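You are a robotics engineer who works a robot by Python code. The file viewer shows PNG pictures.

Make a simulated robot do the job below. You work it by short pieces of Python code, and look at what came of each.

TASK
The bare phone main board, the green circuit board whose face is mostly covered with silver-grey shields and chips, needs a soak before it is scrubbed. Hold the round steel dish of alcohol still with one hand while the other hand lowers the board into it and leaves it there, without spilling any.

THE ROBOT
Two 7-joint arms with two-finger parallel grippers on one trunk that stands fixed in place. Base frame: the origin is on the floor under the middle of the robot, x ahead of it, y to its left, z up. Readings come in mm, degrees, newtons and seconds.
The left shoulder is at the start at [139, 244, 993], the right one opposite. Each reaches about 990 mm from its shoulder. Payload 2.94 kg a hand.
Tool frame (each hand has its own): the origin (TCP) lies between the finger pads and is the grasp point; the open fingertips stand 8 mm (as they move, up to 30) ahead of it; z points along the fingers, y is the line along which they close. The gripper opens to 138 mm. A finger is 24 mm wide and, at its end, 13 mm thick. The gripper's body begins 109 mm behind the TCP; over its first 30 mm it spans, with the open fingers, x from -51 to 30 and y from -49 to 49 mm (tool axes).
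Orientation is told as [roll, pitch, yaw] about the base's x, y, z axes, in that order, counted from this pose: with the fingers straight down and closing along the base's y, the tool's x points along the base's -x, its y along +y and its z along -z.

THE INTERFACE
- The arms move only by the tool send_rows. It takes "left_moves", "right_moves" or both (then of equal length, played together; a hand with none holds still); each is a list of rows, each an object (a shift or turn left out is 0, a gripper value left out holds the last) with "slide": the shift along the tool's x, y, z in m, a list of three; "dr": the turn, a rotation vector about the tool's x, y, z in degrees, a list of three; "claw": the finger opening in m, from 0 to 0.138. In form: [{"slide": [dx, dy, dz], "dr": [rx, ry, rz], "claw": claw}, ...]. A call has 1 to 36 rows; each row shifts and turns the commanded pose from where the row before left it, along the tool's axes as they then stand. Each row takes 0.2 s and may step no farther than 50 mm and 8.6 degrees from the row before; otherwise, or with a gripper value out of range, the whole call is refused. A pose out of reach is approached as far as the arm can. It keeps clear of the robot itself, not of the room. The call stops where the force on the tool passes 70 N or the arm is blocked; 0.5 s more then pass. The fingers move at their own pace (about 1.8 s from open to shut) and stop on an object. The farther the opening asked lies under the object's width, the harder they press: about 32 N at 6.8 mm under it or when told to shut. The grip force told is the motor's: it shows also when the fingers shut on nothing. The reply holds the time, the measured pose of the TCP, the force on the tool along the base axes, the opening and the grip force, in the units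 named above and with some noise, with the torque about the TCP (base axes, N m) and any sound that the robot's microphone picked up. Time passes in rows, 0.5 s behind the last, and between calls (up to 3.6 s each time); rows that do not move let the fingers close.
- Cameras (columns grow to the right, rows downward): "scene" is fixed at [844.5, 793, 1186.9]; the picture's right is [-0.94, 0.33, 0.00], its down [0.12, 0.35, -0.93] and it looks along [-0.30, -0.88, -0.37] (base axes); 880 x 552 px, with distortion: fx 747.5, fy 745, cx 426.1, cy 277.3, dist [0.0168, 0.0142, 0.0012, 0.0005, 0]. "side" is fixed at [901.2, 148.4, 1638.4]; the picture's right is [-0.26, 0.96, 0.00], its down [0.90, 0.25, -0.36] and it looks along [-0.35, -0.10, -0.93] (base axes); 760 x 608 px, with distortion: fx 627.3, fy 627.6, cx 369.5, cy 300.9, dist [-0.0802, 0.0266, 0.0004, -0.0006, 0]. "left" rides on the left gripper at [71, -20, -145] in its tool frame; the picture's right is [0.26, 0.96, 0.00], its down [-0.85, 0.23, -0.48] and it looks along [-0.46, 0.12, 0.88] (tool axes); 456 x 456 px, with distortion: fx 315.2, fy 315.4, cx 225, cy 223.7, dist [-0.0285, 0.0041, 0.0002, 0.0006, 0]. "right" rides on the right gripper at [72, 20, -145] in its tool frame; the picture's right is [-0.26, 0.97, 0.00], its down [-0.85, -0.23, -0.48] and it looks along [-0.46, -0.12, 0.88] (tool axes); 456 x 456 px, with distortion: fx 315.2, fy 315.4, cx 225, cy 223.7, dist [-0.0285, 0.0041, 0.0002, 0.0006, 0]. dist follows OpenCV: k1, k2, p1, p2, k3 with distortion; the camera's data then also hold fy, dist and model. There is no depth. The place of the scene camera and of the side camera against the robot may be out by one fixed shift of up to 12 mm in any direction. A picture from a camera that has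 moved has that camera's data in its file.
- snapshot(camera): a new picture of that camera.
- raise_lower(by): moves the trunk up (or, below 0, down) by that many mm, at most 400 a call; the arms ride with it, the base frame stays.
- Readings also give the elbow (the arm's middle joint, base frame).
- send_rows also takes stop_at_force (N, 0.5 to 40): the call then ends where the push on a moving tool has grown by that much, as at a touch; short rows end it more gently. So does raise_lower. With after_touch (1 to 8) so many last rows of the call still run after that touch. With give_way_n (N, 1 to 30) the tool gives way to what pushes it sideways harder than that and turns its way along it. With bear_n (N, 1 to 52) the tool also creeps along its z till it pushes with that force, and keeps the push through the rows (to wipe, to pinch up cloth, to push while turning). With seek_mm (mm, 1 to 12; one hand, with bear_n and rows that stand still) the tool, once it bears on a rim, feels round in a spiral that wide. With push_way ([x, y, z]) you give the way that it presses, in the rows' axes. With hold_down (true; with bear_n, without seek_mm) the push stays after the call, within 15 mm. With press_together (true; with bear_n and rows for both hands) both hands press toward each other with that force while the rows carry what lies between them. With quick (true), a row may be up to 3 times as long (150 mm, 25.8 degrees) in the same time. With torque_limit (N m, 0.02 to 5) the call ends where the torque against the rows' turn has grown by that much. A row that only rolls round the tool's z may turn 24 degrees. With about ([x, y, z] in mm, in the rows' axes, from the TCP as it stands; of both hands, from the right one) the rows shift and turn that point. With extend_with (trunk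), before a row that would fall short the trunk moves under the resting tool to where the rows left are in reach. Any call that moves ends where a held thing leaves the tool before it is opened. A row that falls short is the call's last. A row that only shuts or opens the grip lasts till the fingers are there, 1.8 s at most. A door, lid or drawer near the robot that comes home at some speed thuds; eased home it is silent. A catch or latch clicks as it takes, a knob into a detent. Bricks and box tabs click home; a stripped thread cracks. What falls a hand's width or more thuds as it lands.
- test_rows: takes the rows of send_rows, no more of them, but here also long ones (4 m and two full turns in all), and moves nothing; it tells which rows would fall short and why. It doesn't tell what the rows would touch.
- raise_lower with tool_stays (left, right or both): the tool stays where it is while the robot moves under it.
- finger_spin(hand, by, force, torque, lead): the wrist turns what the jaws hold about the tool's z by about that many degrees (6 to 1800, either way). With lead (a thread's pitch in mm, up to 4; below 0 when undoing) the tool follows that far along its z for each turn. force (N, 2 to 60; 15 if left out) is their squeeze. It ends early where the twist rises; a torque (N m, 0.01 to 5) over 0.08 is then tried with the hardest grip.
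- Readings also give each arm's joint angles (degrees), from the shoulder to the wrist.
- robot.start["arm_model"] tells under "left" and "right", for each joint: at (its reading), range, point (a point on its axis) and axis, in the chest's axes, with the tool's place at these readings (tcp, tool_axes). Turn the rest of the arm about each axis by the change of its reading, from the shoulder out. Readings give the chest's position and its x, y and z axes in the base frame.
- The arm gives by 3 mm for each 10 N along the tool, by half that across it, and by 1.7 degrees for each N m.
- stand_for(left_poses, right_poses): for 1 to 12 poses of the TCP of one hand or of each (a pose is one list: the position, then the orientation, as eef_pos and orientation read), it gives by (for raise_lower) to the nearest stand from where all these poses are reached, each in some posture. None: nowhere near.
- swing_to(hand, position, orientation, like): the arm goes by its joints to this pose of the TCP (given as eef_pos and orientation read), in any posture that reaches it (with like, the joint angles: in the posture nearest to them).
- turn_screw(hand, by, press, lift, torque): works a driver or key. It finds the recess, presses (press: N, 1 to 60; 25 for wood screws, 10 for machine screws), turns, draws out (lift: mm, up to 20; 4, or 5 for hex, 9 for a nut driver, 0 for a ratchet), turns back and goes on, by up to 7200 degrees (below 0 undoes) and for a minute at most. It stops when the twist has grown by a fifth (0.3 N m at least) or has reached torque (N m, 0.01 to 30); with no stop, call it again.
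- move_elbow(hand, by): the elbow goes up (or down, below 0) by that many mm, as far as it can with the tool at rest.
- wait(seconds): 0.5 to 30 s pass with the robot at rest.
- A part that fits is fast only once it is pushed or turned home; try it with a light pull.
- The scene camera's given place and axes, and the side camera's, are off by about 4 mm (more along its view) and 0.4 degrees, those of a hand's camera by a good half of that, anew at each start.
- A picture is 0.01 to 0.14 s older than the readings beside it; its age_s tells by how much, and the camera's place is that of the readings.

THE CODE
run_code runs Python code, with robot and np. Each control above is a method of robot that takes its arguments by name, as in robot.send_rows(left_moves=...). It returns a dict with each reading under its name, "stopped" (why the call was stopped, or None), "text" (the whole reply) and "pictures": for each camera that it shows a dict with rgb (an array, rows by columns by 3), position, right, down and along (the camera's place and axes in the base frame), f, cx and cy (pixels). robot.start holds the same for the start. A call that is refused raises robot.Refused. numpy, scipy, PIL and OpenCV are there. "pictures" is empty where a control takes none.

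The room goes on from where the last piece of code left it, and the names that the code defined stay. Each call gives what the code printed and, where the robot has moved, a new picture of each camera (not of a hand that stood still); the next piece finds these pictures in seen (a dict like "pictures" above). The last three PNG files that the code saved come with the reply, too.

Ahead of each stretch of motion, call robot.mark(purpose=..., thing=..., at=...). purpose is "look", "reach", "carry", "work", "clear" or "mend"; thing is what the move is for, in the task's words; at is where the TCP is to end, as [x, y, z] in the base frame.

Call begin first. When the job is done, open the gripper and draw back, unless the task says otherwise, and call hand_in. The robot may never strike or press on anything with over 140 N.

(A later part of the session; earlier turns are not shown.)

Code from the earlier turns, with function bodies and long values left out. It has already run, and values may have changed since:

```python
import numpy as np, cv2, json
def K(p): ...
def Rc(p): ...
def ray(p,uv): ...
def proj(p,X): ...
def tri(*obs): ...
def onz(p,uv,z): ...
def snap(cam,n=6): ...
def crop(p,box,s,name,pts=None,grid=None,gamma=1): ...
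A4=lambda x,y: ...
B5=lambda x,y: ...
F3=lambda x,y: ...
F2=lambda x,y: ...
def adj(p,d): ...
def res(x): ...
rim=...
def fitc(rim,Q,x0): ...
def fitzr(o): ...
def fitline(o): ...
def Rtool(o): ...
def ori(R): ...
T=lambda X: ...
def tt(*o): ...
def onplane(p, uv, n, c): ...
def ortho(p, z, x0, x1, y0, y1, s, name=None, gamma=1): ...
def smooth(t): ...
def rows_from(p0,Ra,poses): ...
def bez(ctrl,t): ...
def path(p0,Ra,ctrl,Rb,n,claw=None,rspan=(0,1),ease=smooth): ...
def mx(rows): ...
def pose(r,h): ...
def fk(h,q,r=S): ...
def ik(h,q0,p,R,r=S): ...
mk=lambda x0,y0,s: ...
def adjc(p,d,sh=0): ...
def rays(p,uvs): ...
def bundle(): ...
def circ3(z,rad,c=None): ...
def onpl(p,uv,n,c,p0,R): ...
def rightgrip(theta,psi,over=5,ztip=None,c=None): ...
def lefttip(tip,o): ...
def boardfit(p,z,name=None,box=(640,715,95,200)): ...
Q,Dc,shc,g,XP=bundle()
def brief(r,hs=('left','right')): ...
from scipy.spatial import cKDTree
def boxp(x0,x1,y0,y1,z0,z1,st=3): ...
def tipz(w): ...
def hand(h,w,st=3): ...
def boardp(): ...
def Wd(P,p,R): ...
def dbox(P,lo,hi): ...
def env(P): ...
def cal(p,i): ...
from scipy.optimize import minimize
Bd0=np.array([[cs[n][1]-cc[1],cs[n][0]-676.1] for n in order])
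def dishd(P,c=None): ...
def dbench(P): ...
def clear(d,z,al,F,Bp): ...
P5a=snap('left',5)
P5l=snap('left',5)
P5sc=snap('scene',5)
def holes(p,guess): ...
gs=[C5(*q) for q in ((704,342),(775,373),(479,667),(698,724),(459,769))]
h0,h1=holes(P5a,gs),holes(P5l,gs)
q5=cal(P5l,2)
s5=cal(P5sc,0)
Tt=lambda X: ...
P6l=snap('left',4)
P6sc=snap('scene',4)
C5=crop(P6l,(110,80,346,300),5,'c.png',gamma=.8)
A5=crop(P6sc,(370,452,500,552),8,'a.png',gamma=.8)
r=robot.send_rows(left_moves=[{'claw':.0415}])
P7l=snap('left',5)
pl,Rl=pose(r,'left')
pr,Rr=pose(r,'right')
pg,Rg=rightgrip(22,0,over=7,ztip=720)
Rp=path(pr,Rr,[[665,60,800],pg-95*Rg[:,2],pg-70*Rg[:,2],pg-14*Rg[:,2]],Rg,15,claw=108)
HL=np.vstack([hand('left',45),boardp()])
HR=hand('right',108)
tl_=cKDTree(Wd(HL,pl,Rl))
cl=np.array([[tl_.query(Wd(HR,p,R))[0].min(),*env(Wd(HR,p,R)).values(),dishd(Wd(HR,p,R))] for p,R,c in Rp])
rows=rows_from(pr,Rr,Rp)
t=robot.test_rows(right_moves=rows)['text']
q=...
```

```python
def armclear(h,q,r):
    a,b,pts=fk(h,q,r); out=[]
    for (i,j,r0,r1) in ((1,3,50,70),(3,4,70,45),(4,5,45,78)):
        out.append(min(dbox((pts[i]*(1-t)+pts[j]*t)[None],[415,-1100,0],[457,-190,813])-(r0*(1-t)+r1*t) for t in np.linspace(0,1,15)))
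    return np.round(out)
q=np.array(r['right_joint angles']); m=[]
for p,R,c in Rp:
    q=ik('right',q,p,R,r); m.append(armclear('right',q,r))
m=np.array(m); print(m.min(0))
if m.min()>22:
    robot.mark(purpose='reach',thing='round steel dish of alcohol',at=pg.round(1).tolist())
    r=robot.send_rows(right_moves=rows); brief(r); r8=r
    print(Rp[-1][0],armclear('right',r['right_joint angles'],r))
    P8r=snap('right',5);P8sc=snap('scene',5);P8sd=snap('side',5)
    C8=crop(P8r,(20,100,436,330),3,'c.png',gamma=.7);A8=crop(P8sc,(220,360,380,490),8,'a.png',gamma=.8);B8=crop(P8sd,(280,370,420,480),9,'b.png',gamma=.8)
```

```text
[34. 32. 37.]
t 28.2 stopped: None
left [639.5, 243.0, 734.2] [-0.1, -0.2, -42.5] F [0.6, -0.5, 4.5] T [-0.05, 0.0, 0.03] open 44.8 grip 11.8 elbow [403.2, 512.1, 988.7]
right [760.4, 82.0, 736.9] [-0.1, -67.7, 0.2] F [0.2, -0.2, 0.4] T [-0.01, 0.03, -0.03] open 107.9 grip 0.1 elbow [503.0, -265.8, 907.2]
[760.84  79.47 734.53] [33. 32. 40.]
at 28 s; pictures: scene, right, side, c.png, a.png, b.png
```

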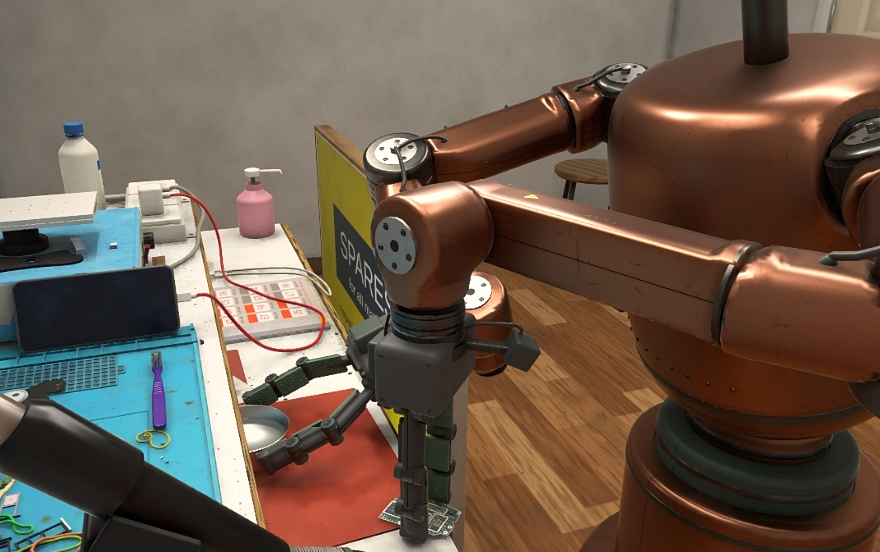

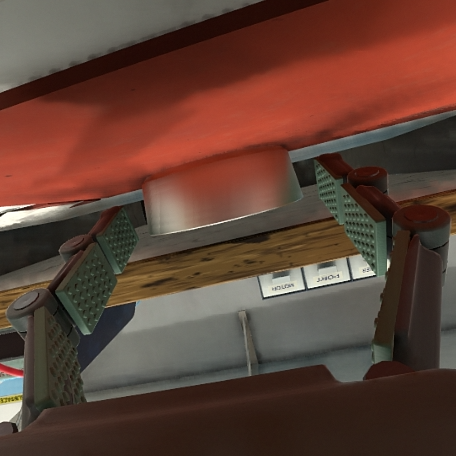

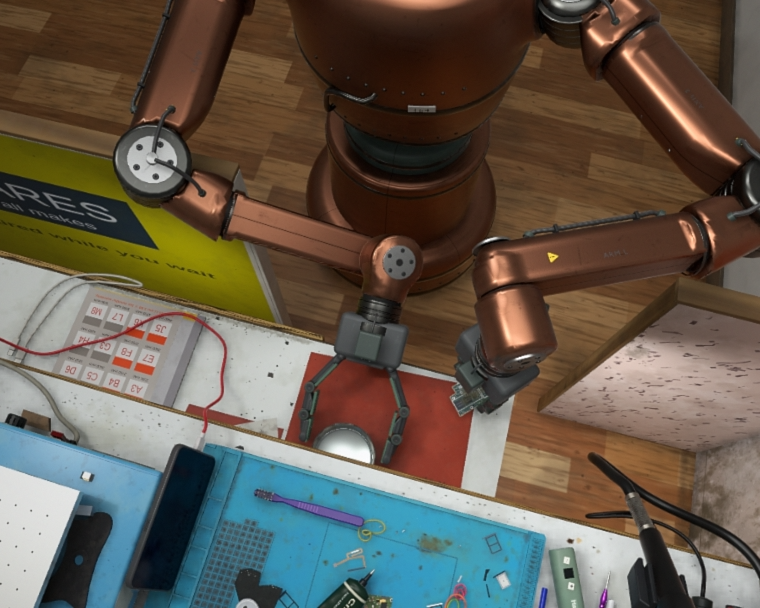

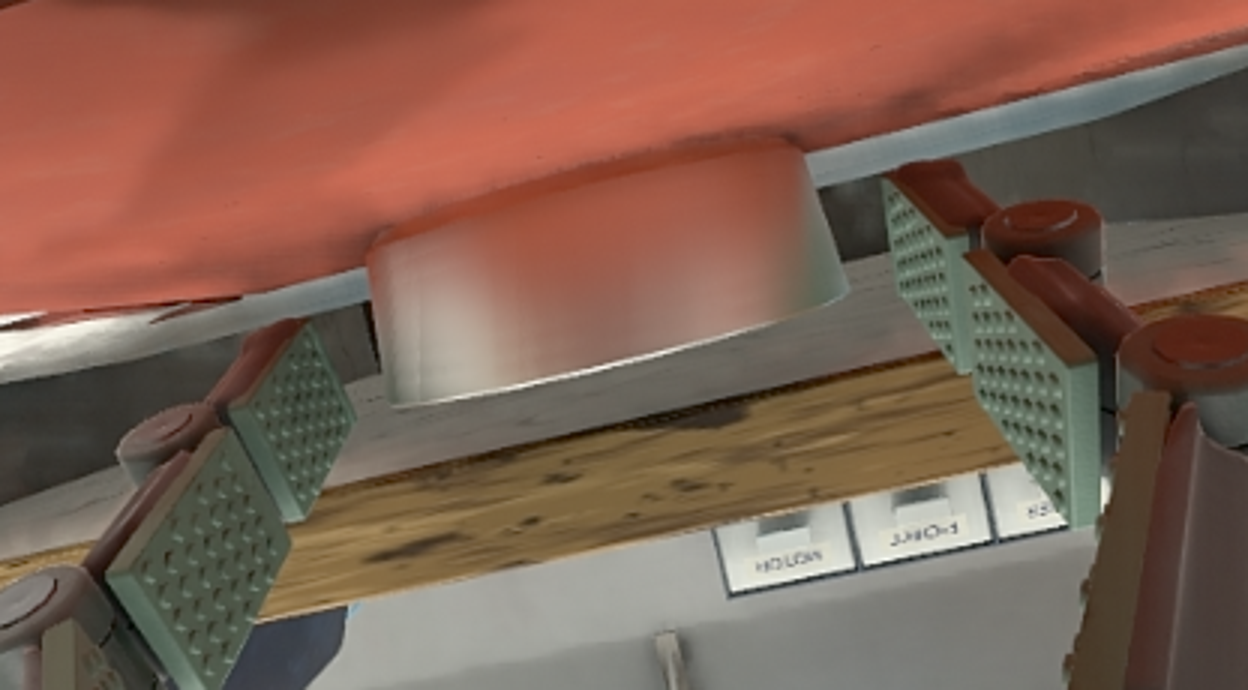

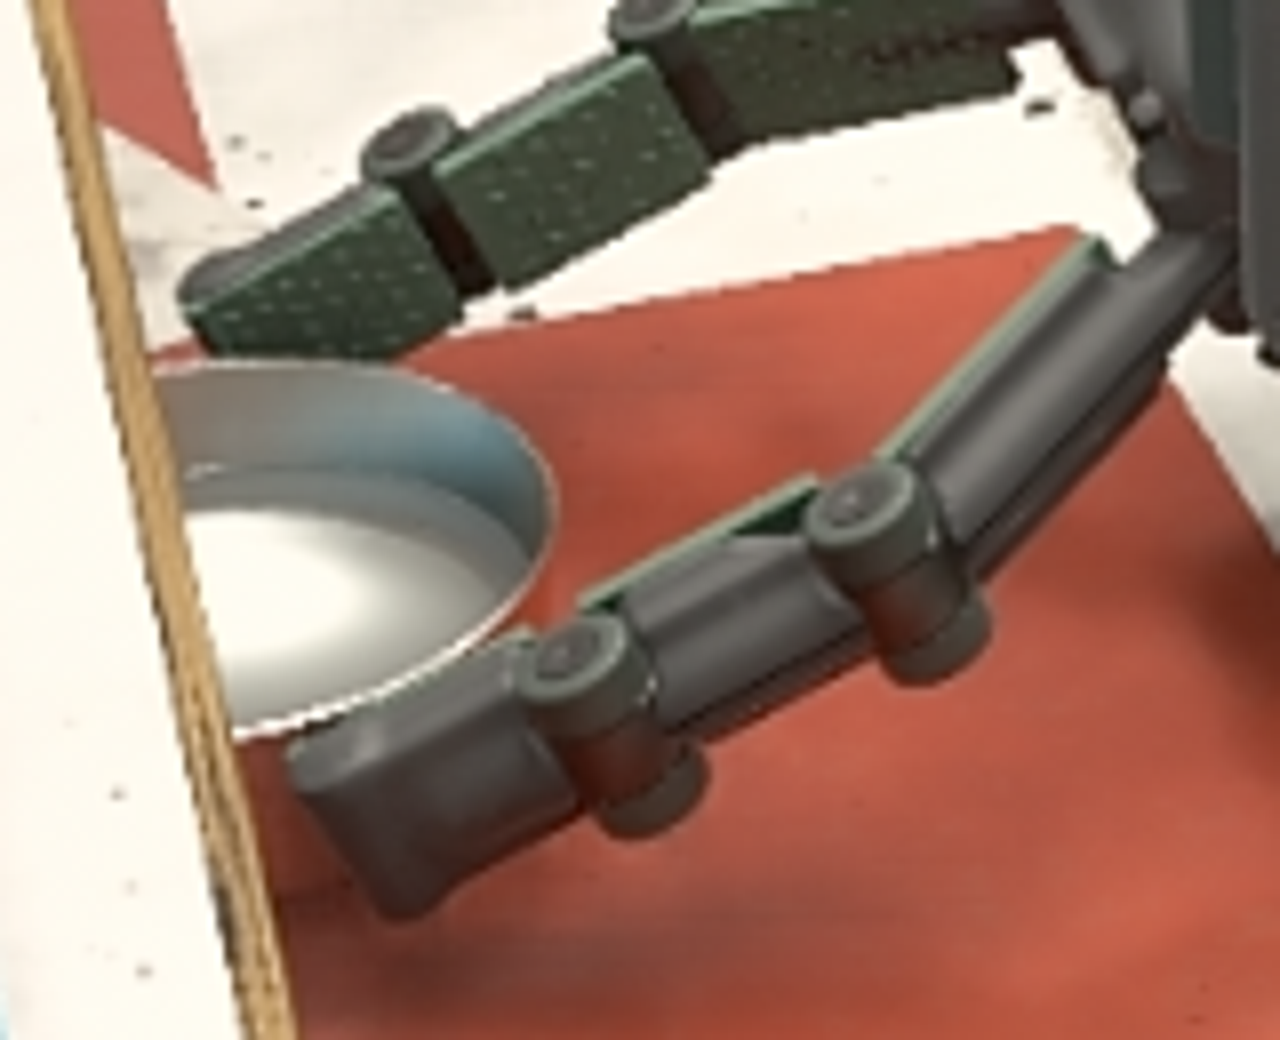

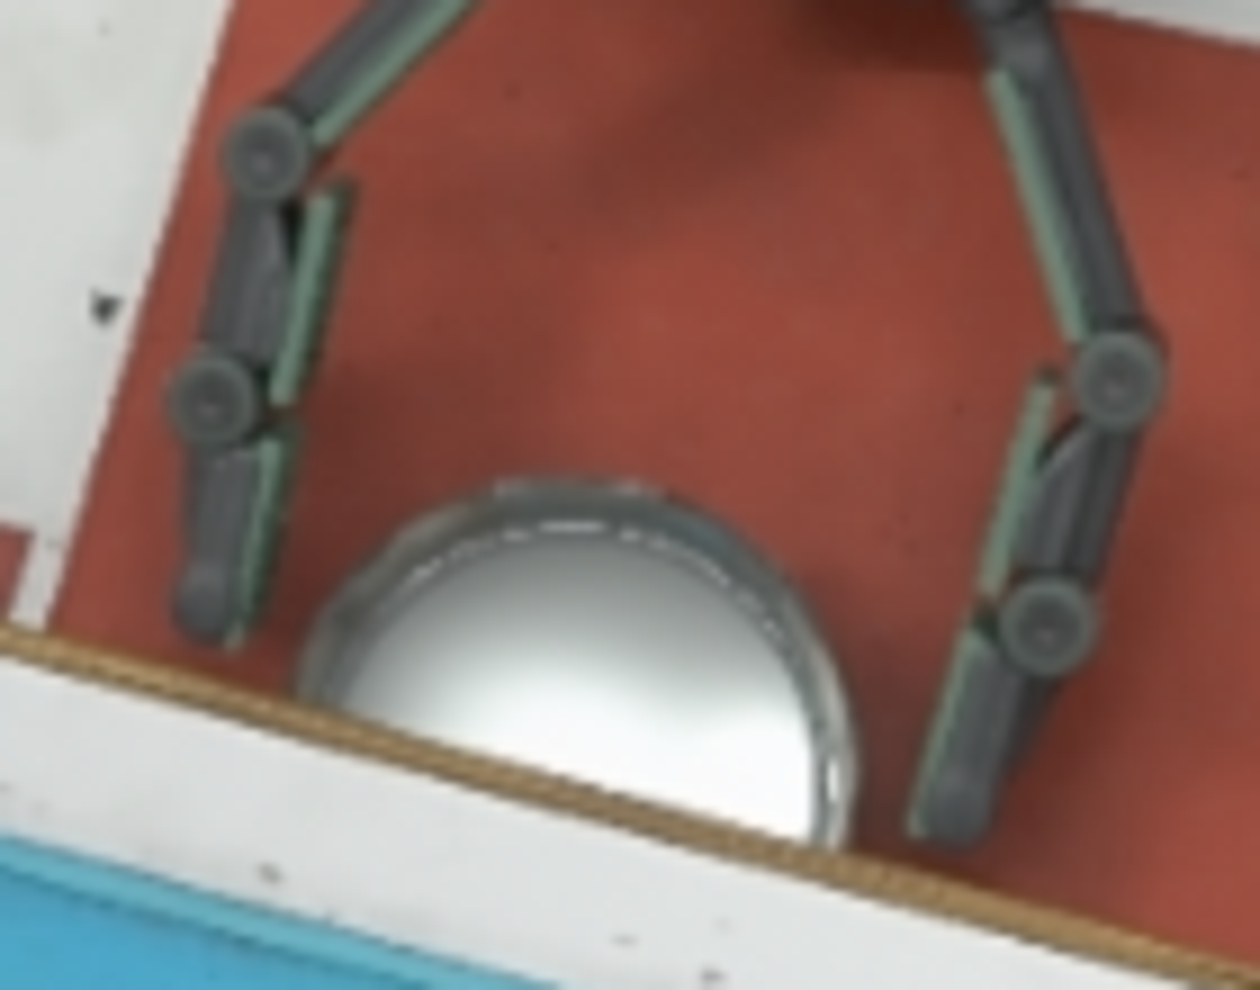

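```python
s8,d8,q8=cal(P8sc,0),cal(P8sd,1),cal(P8r,3)
k={n:tri((s8,A8(*a)),(d8,B8(*b))) for n,a,b in (('kd-',(408,142),(212,402)),('kd+',(571,657),(1047,628)),('km+',(858,502),(1116,378)),('km-',(652,10),(265,155)),('tip-',(187,314),(236,646)),('tip+',(290,742),(912,834)))}
for n in k: print(n,k[n])
pr,Rr=pose(r,'right')
mid=(k['kd-'][0]+k['kd+'][0])/2; print('mid knuckle',mid,(mid-pr)@Rr, 'mid tip',(k['tip-'][0]+k['tip+'][0])/2,((k['tip-'][0]+k['tip+'][0])/2-pr)@Rr)
print('dish from fixed cams',fitc({c:rim[c] for c in ('scene','side')},Q,[790,79,735,45]))
def onx(p,uv,x):
    o,d=ray(p,uv); return (o+d*(x-o[0])/d[0]).round(1)
print('hand cam: dish sides',onx(q8,C8(388,404),779),onx(q8,C8(851,291),783))
print('tips low',onx(q8,C8(308,319),775),onx(q8,C8(883,177),775),'tips up',onx(q8,C8(357,420),784),onx(q8,C8(893,285),784))
print('dish foot',onx(q8,C8(570,172),749),'rim front',onx(q8,C8(600,369),744),'bench low',onx(q8,C8(620,424),796))
```

```text
kd- (array([751.6,  11.2, 753. ]), [0.2, 0.2])
kd+ (array([751.4, 147.4, 752.6]), [0.1, 0.1])
km+ (array([714. , 148.2, 768. ]), [0.4, 0.4])
km- (array([714.6,  10. , 767.7]), [0.5, 0.5])
tip- (array([785.6,  24.1, 738.3]), [0.3, 0.3])
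tip+ (array([785.7, 134.9, 739.5]), [0.1, 0.1])
mid knuckle [751.5  79.3 752.8] [-11.33  -2.69 -14.27] mid tip [785.65  79.5  738.9 ] [-11.43  -2.55  22.6 ]
dish from fixed cams (array([789.41,  79.45, 735.6 ,  45.41]), np.float64(1.1128725533039159), np.float64(0.39106864280364795))
hand cam: dish sides [779.   34.  737.8] [783.  125.2 737.4]
tips low [775.   24.5 718.2] [775.  133.7 718.6] tips up [784.   24.9 739.9] [784.  133.1 738.1]
dish foot [749.   83.3 707.3] rim front [744.   81.2 737.5] bench low [796.   75.1 754.2]
at 28 s; pictures: none, as the robot has not moved
```

```python
tg=pr+[12.2,0,-6.0]
Rp=path(pr,Rr,[tg],Rr,4,claw=97)+[(tg,Rr,93.5),(tg,Rr,88.5)]
rows=rows_from(pr,Rr,Rp)
robot.mark(purpose='reach',thing='round steel dish of alcohol',at=tg.round(1).tolist())
r=robot.send_rows(right_moves=rows); brief(r); r9=r
P9r=snap('right',5);P9sc=snap('scene',5);P9sd=snap('side',5)
s9,d9=cal(P9sc,0),cal(P9sd,1)
C8=crop(P9r,(20,100,436,330),3,'c.png',gamma=.7);A8=crop(P9sc,(220,360,380,490),8,'a.png',gamma=.8,pts=[((0,255,0),proj(s9,circ3(g[2],g[3])))]);B8=crop(P9sd,(280,370,420,480),9,'b.png',gamma=.8,pts=[((0,255,0),proj(d9,circ3(g[2],g[3])))])
```

```text
t 30.1 stopped: None
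left [639.5, 243.0, 734.2] [-0.1, -0.2, -42.5] F [1.0, -0.6, 5.1] T [0.0, -0.01, -0.02] open 44.8 grip 11.9 elbow [403.2, 512.1, 988.7]
right [774.8, 80.5, 729.5] [-0.2, -67.8, 0.3] F [0.5, -0.2, 1.4] T [-0.02, 0.0, 0.01] open 89.2 grip 3.4 elbow [502.0, -264.3, 906.0]
at 31 s; pictures: scene, right, side, c.png, a.png, b.png
```

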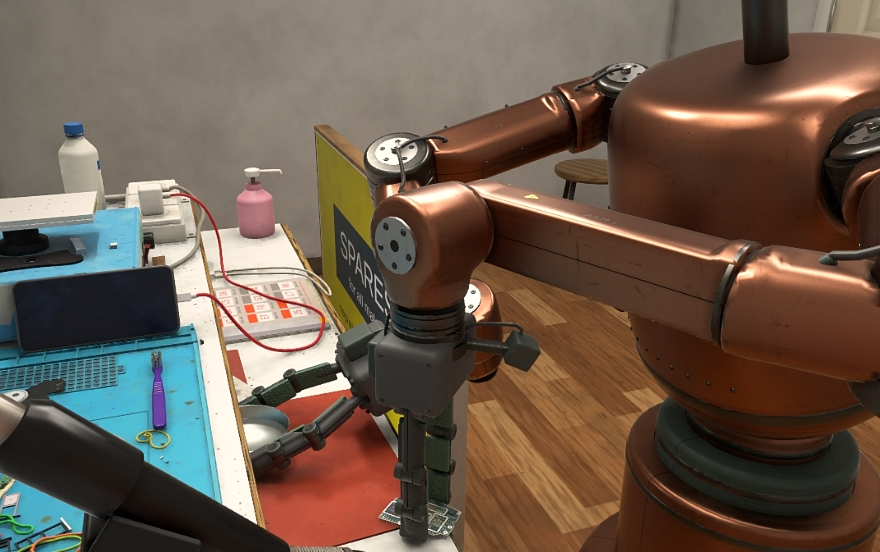

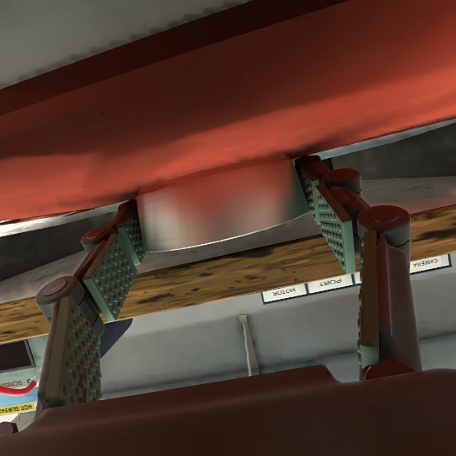

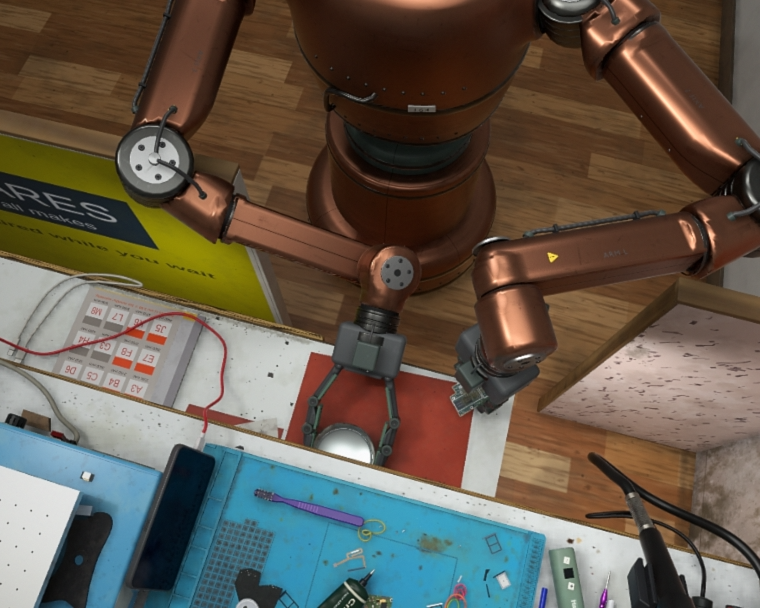

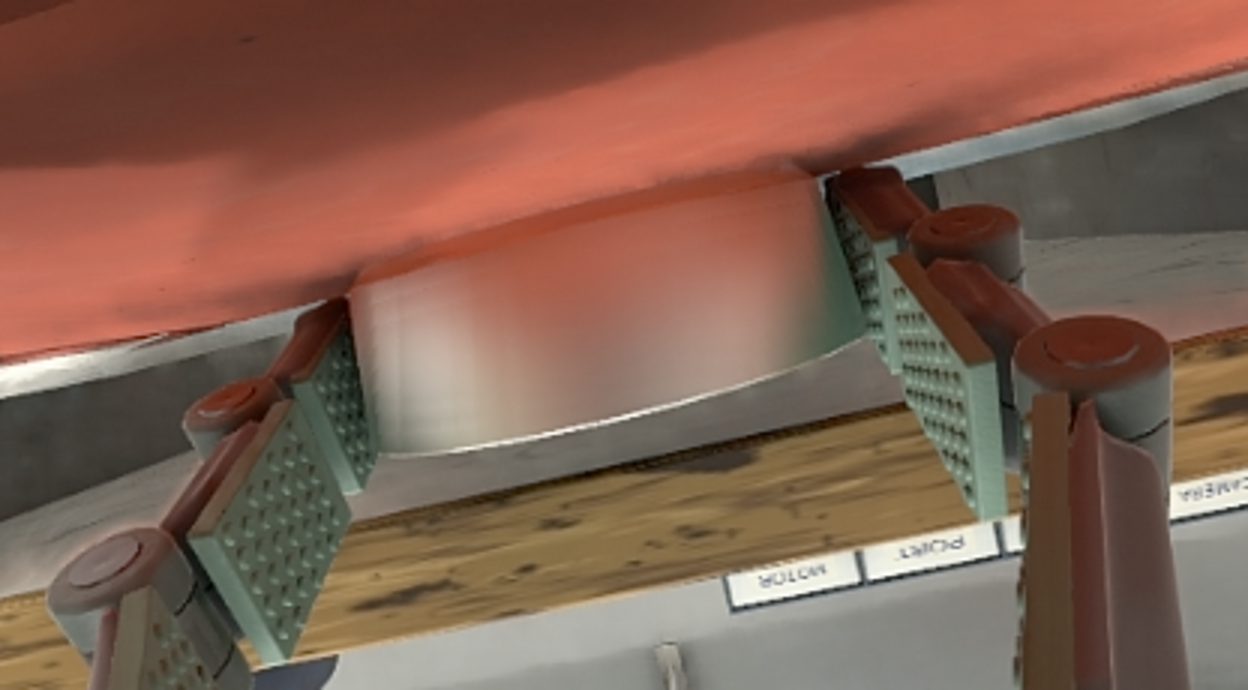

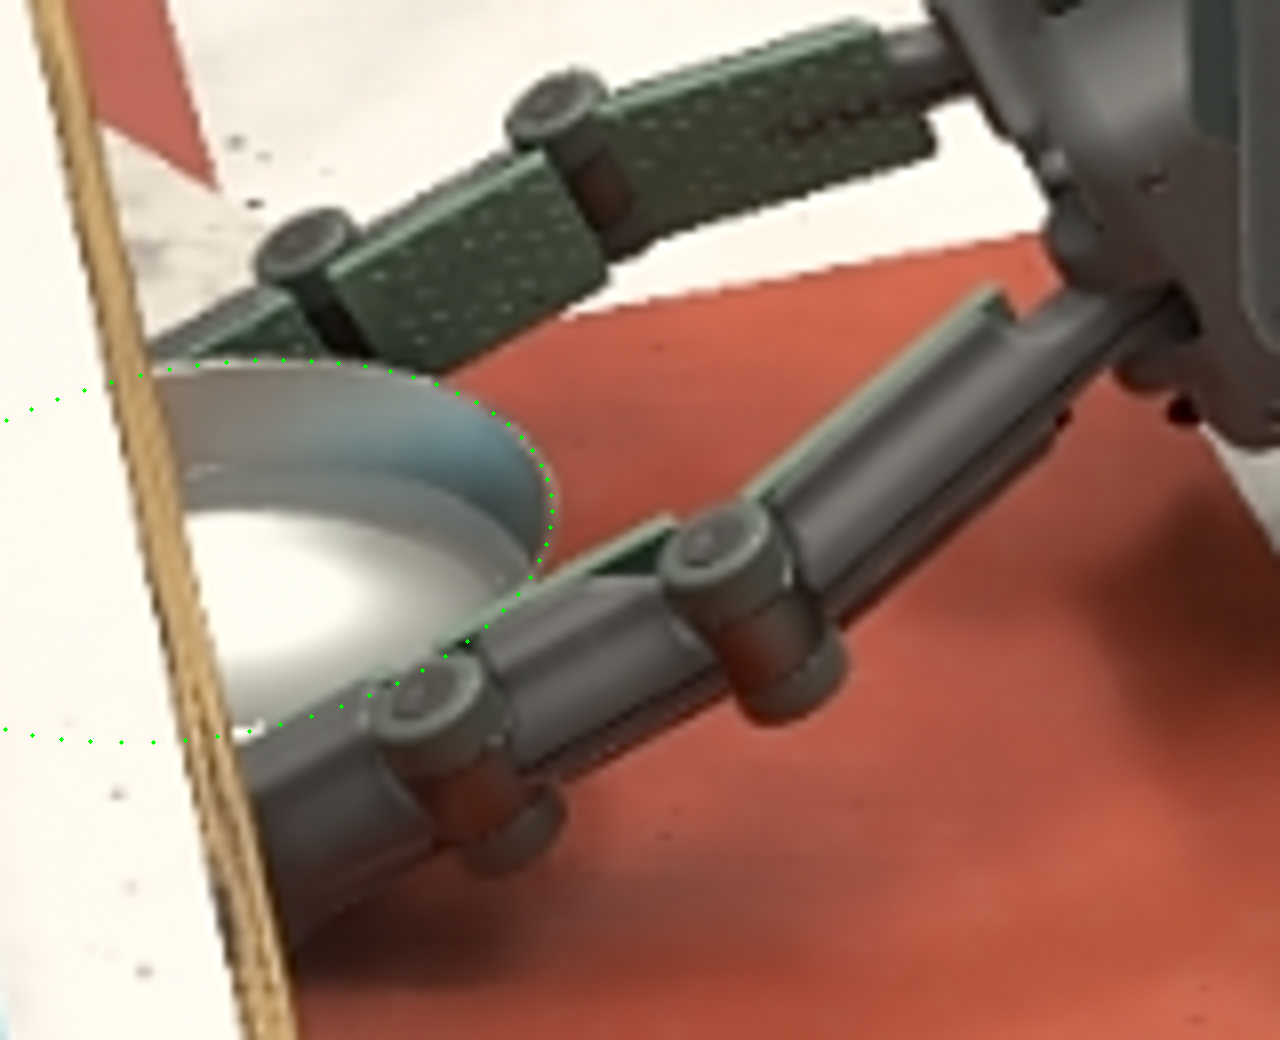

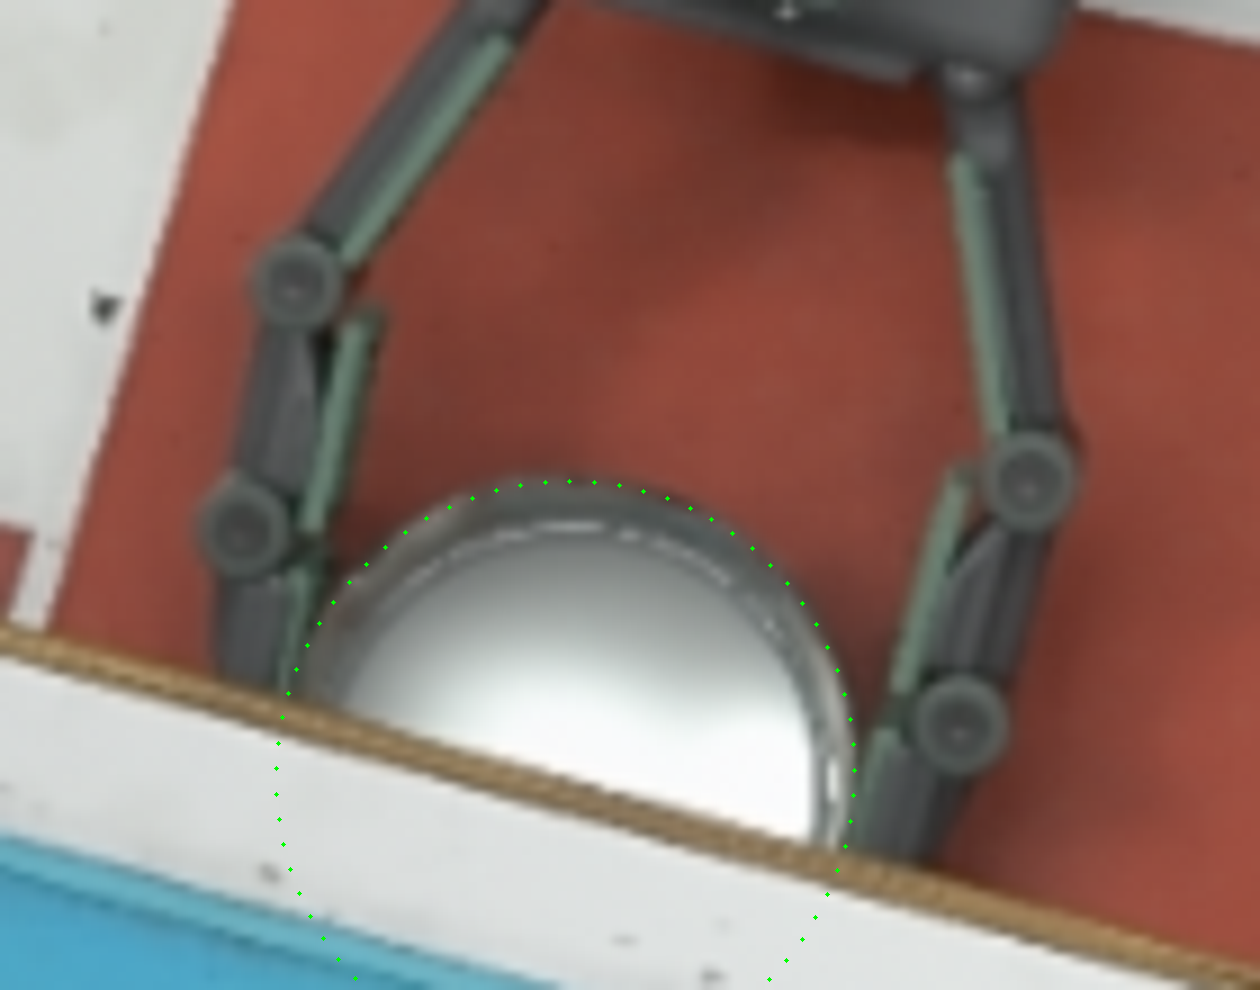

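```python
robot.mark(purpose='work',thing='round steel dish of alcohol',at=r['right_eef_pos'])
r=robot.send_rows(right_moves=[{'claw':.0853}]); brief(r)
pl,Rl=pose(r,'left'); pr,Rr=pose(r,'right')
Bd=Bd0-[5,0]
def boardp():
    P=np.vstack([np.linspace(a,b,12) for a,b in zip(Bd,np.roll(Bd,-1,0))])
    return np.vstack([np.c_[P,np.full(len(P),z)] for z in (25,27.7)])
HL=np.vstack([hand('left',45),boardp()]); tr_=cKDTree(Wd(hand('right',90),pr+[0,-1.5,0],Rr))
p0=pl-[0,0,1]
Lp=path(p0,Rl,[[642,240,810],[720,190,845],[744,79.3,870],[746,79.3,825],[746,79.3,778]],Rtool([0,0,0]),24,rspan=(.1,.7))
for p,R,c in Lp[1::2]:
    W=Wd(HL,p,R); print(p.round(),ori(R).round(),tr_.query(W)[0].min().round(1),env(W),dishd(W).round(1))
rows=rows_from(p0,Rl,Lp); print(mx(rows),robot.test_rows(left_moves=rows)['text'])
```

```text
t 31.1 stopped: None
left [639.4, 243.0, 734.2] [-0.1, -0.2, -42.5] F [1.2, -1.4, 3.8] T [-0.04, 0.0, -0.02] open 44.8 grip 12.0 elbow [403.2, 512.1, 988.7]
right [774.7, 80.5, 729.5] [-0.2, -67.8, 0.3] F [0.0, -0.3, 1.6] T [-0.01, -0.02, 0.02] open 89.2 grip 14.7 elbow [502.0, -264.3, 906.0]
[640. 243. 741.] [ -0.  -0. -42.] 71.4 {'bench': np.float64(116.4), 'shelf': np.float64(4.5)} 138.6
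[644. 239. 759.] [ -0.  -0. -41.] 72.8 {'bench': np.float64(108.6), 'shelf': np.float64(23.4)} 132.4
[655. 229. 784.] [ -0.  -0. -36.] 61.8 {'bench': np.float64(95.1), 'shelf': np.float64(47.9)} 118.5
[674. 209. 808.] [ -0.  -0. -28.] 40.5 {'bench': np.float64(75.8), 'shelf': np.float64(72.4)} 99.4
[697. 179. 828.] [ -0.  -0. -19.] 20.0 {'bench': np.float64(58.3), 'shelf': np.float64(91.9)} 82.6
[718. 144. 839.] [ -0.  -0. -11.] 14.2 {'bench': np.float64(48.0), 'shelf': np.float64(102.6)} 75.9
[733. 113. 839.] [-0. -0. -4.] 16.6 {'bench': np.float64(39.6), 'shelf': np.float64(102.6)} 72.1
[741.  93. 828.] [-0. -0. -0.] 25.7 {'bench': np.float64(27.2), 'shelf': np.float64(92.4)} 61.9
[745.  83. 812.] [-0.  0. -0.] 21.7 {'bench': np.float64(13.0), 'shelf': np.float64(76.0)} 45.5
[746.  80. 795.] [-0.  0. -0.] 12.6 {'bench': np.float64(10.2), 'shelf': np.float64(59.1)} 28.6
[746.  79. 783.] [-0.  0. -0.] 10.8 {'bench': np.float64(10.0), 'shelf': np.float64(46.7)} 16.2
[746.  79. 778.] [-0.  0. -0.] 10.4 {'bench': np.float64(10.0), 'shelf': np.float64(42.0)} 11.5
(np.float64(21.6), np.float64(4.4)) every row is in reach
at 31 s; pictures: scene, side
```

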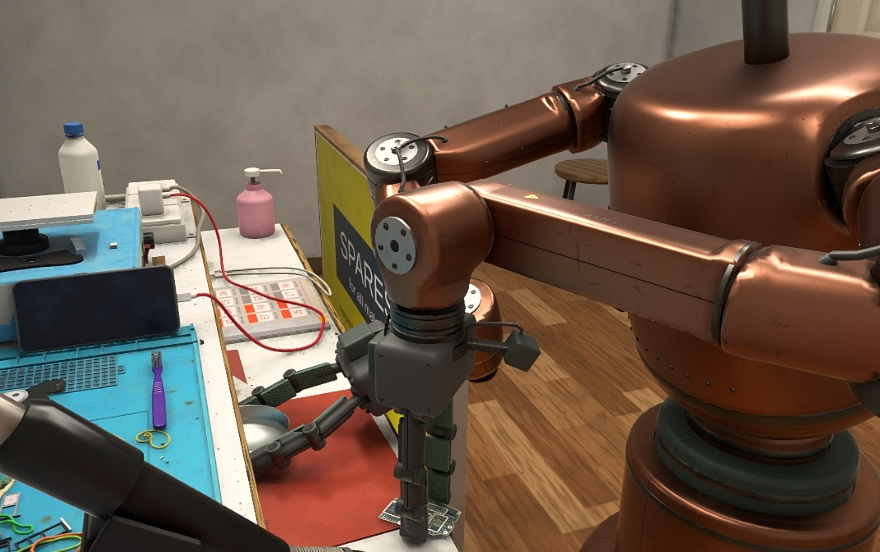

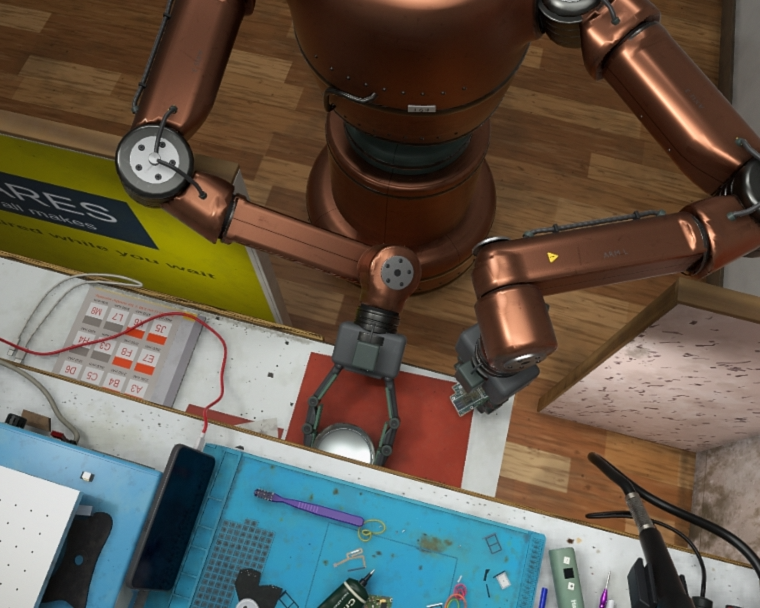

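```python
Lp=path(p0,Rl,[[648,236,775],[760,215,830],[748,79.3,880],[746,79.3,828],[746,79.3,778]],Rtool([0,0,0]),25,rspan=(.1,.7))
cl=np.array([[tr_.query(W)[0].min(),env(W)['bench'],dishd(W)] for W in (Wd(HL,p,R) for p,R,c in Lp)]); print(cl.T.round())
rows=rows_from(p0,Rl,Lp); print(mx(rows))
if cl.min()>9:
    robot.mark(purpose='carry',thing='phone main board',at=[782,79.3,742])
    r=robot.send_rows(left_moves=rows); brief(r); r10=r
    P10l=snap('left',5);P10r=snap('right',5);P10sc=snap('scene',5)
    print(holes(P10l,np.array(gs)+[-1.5,5])-holes(P7l,np.array(gs)+[-1.5,5]))
    C10=crop(P10l,(90,110,366,350),5,'c.png',gamma=.7);A10=crop(P10sc,(220,350,350,480),9,'a.png',gamma=.8);B10=crop(P10r,(90,140,366,350),5,'b.png',gamma=.7)
```

```text
[[ 69.  70.  71.  73.  70.  65.  56.  46.  34.  23.  22.  24.  21.  26.
   28.  31.  31.  27.  22.  16.  12.  11.  11.  11.  10.]
 [116. 116. 114. 109. 100.  90.  78.  66.  54.  42.  35.  33.  34.  34.
   33.  30.  25.  18.  12.  10.  10.  10.  10.  10.  10.]
 [139. 138. 136. 132. 125. 115. 105.  93.  82.  74.  69.  68.  69.  71.
   71.  67.  62.  54.  46.  37.  28.  21.  16.  13.  12.]]
(np.float64(21.6), np.float64(4.2))
t 36.3 stopped: None
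left [746.5, 80.5, 778.7] [0.1, -0.2, 0.2] F [0.5, 0.0, -0.5] T [0.0, 0.0, -0.02] open 44.8 grip 11.7 elbow [503.3, 341.2, 999.9]
right [774.9, 80.6, 729.5] [-0.2, -67.8, 0.3] F [0.2, -0.1, 2.4] T [-0.02, -0.03, 0.0] open 89.2 grip 14.5 elbow [502.0, -264.3, 906.0]
[[ 0.02  0.01]
 [ 0.01  0.04]
 [-0.02  0.12]
 [-4.22 -2.57]
 [ 0.97  4.11]]
at 36 s; pictures: scene, left, side, c.png, a.png, b.png
```

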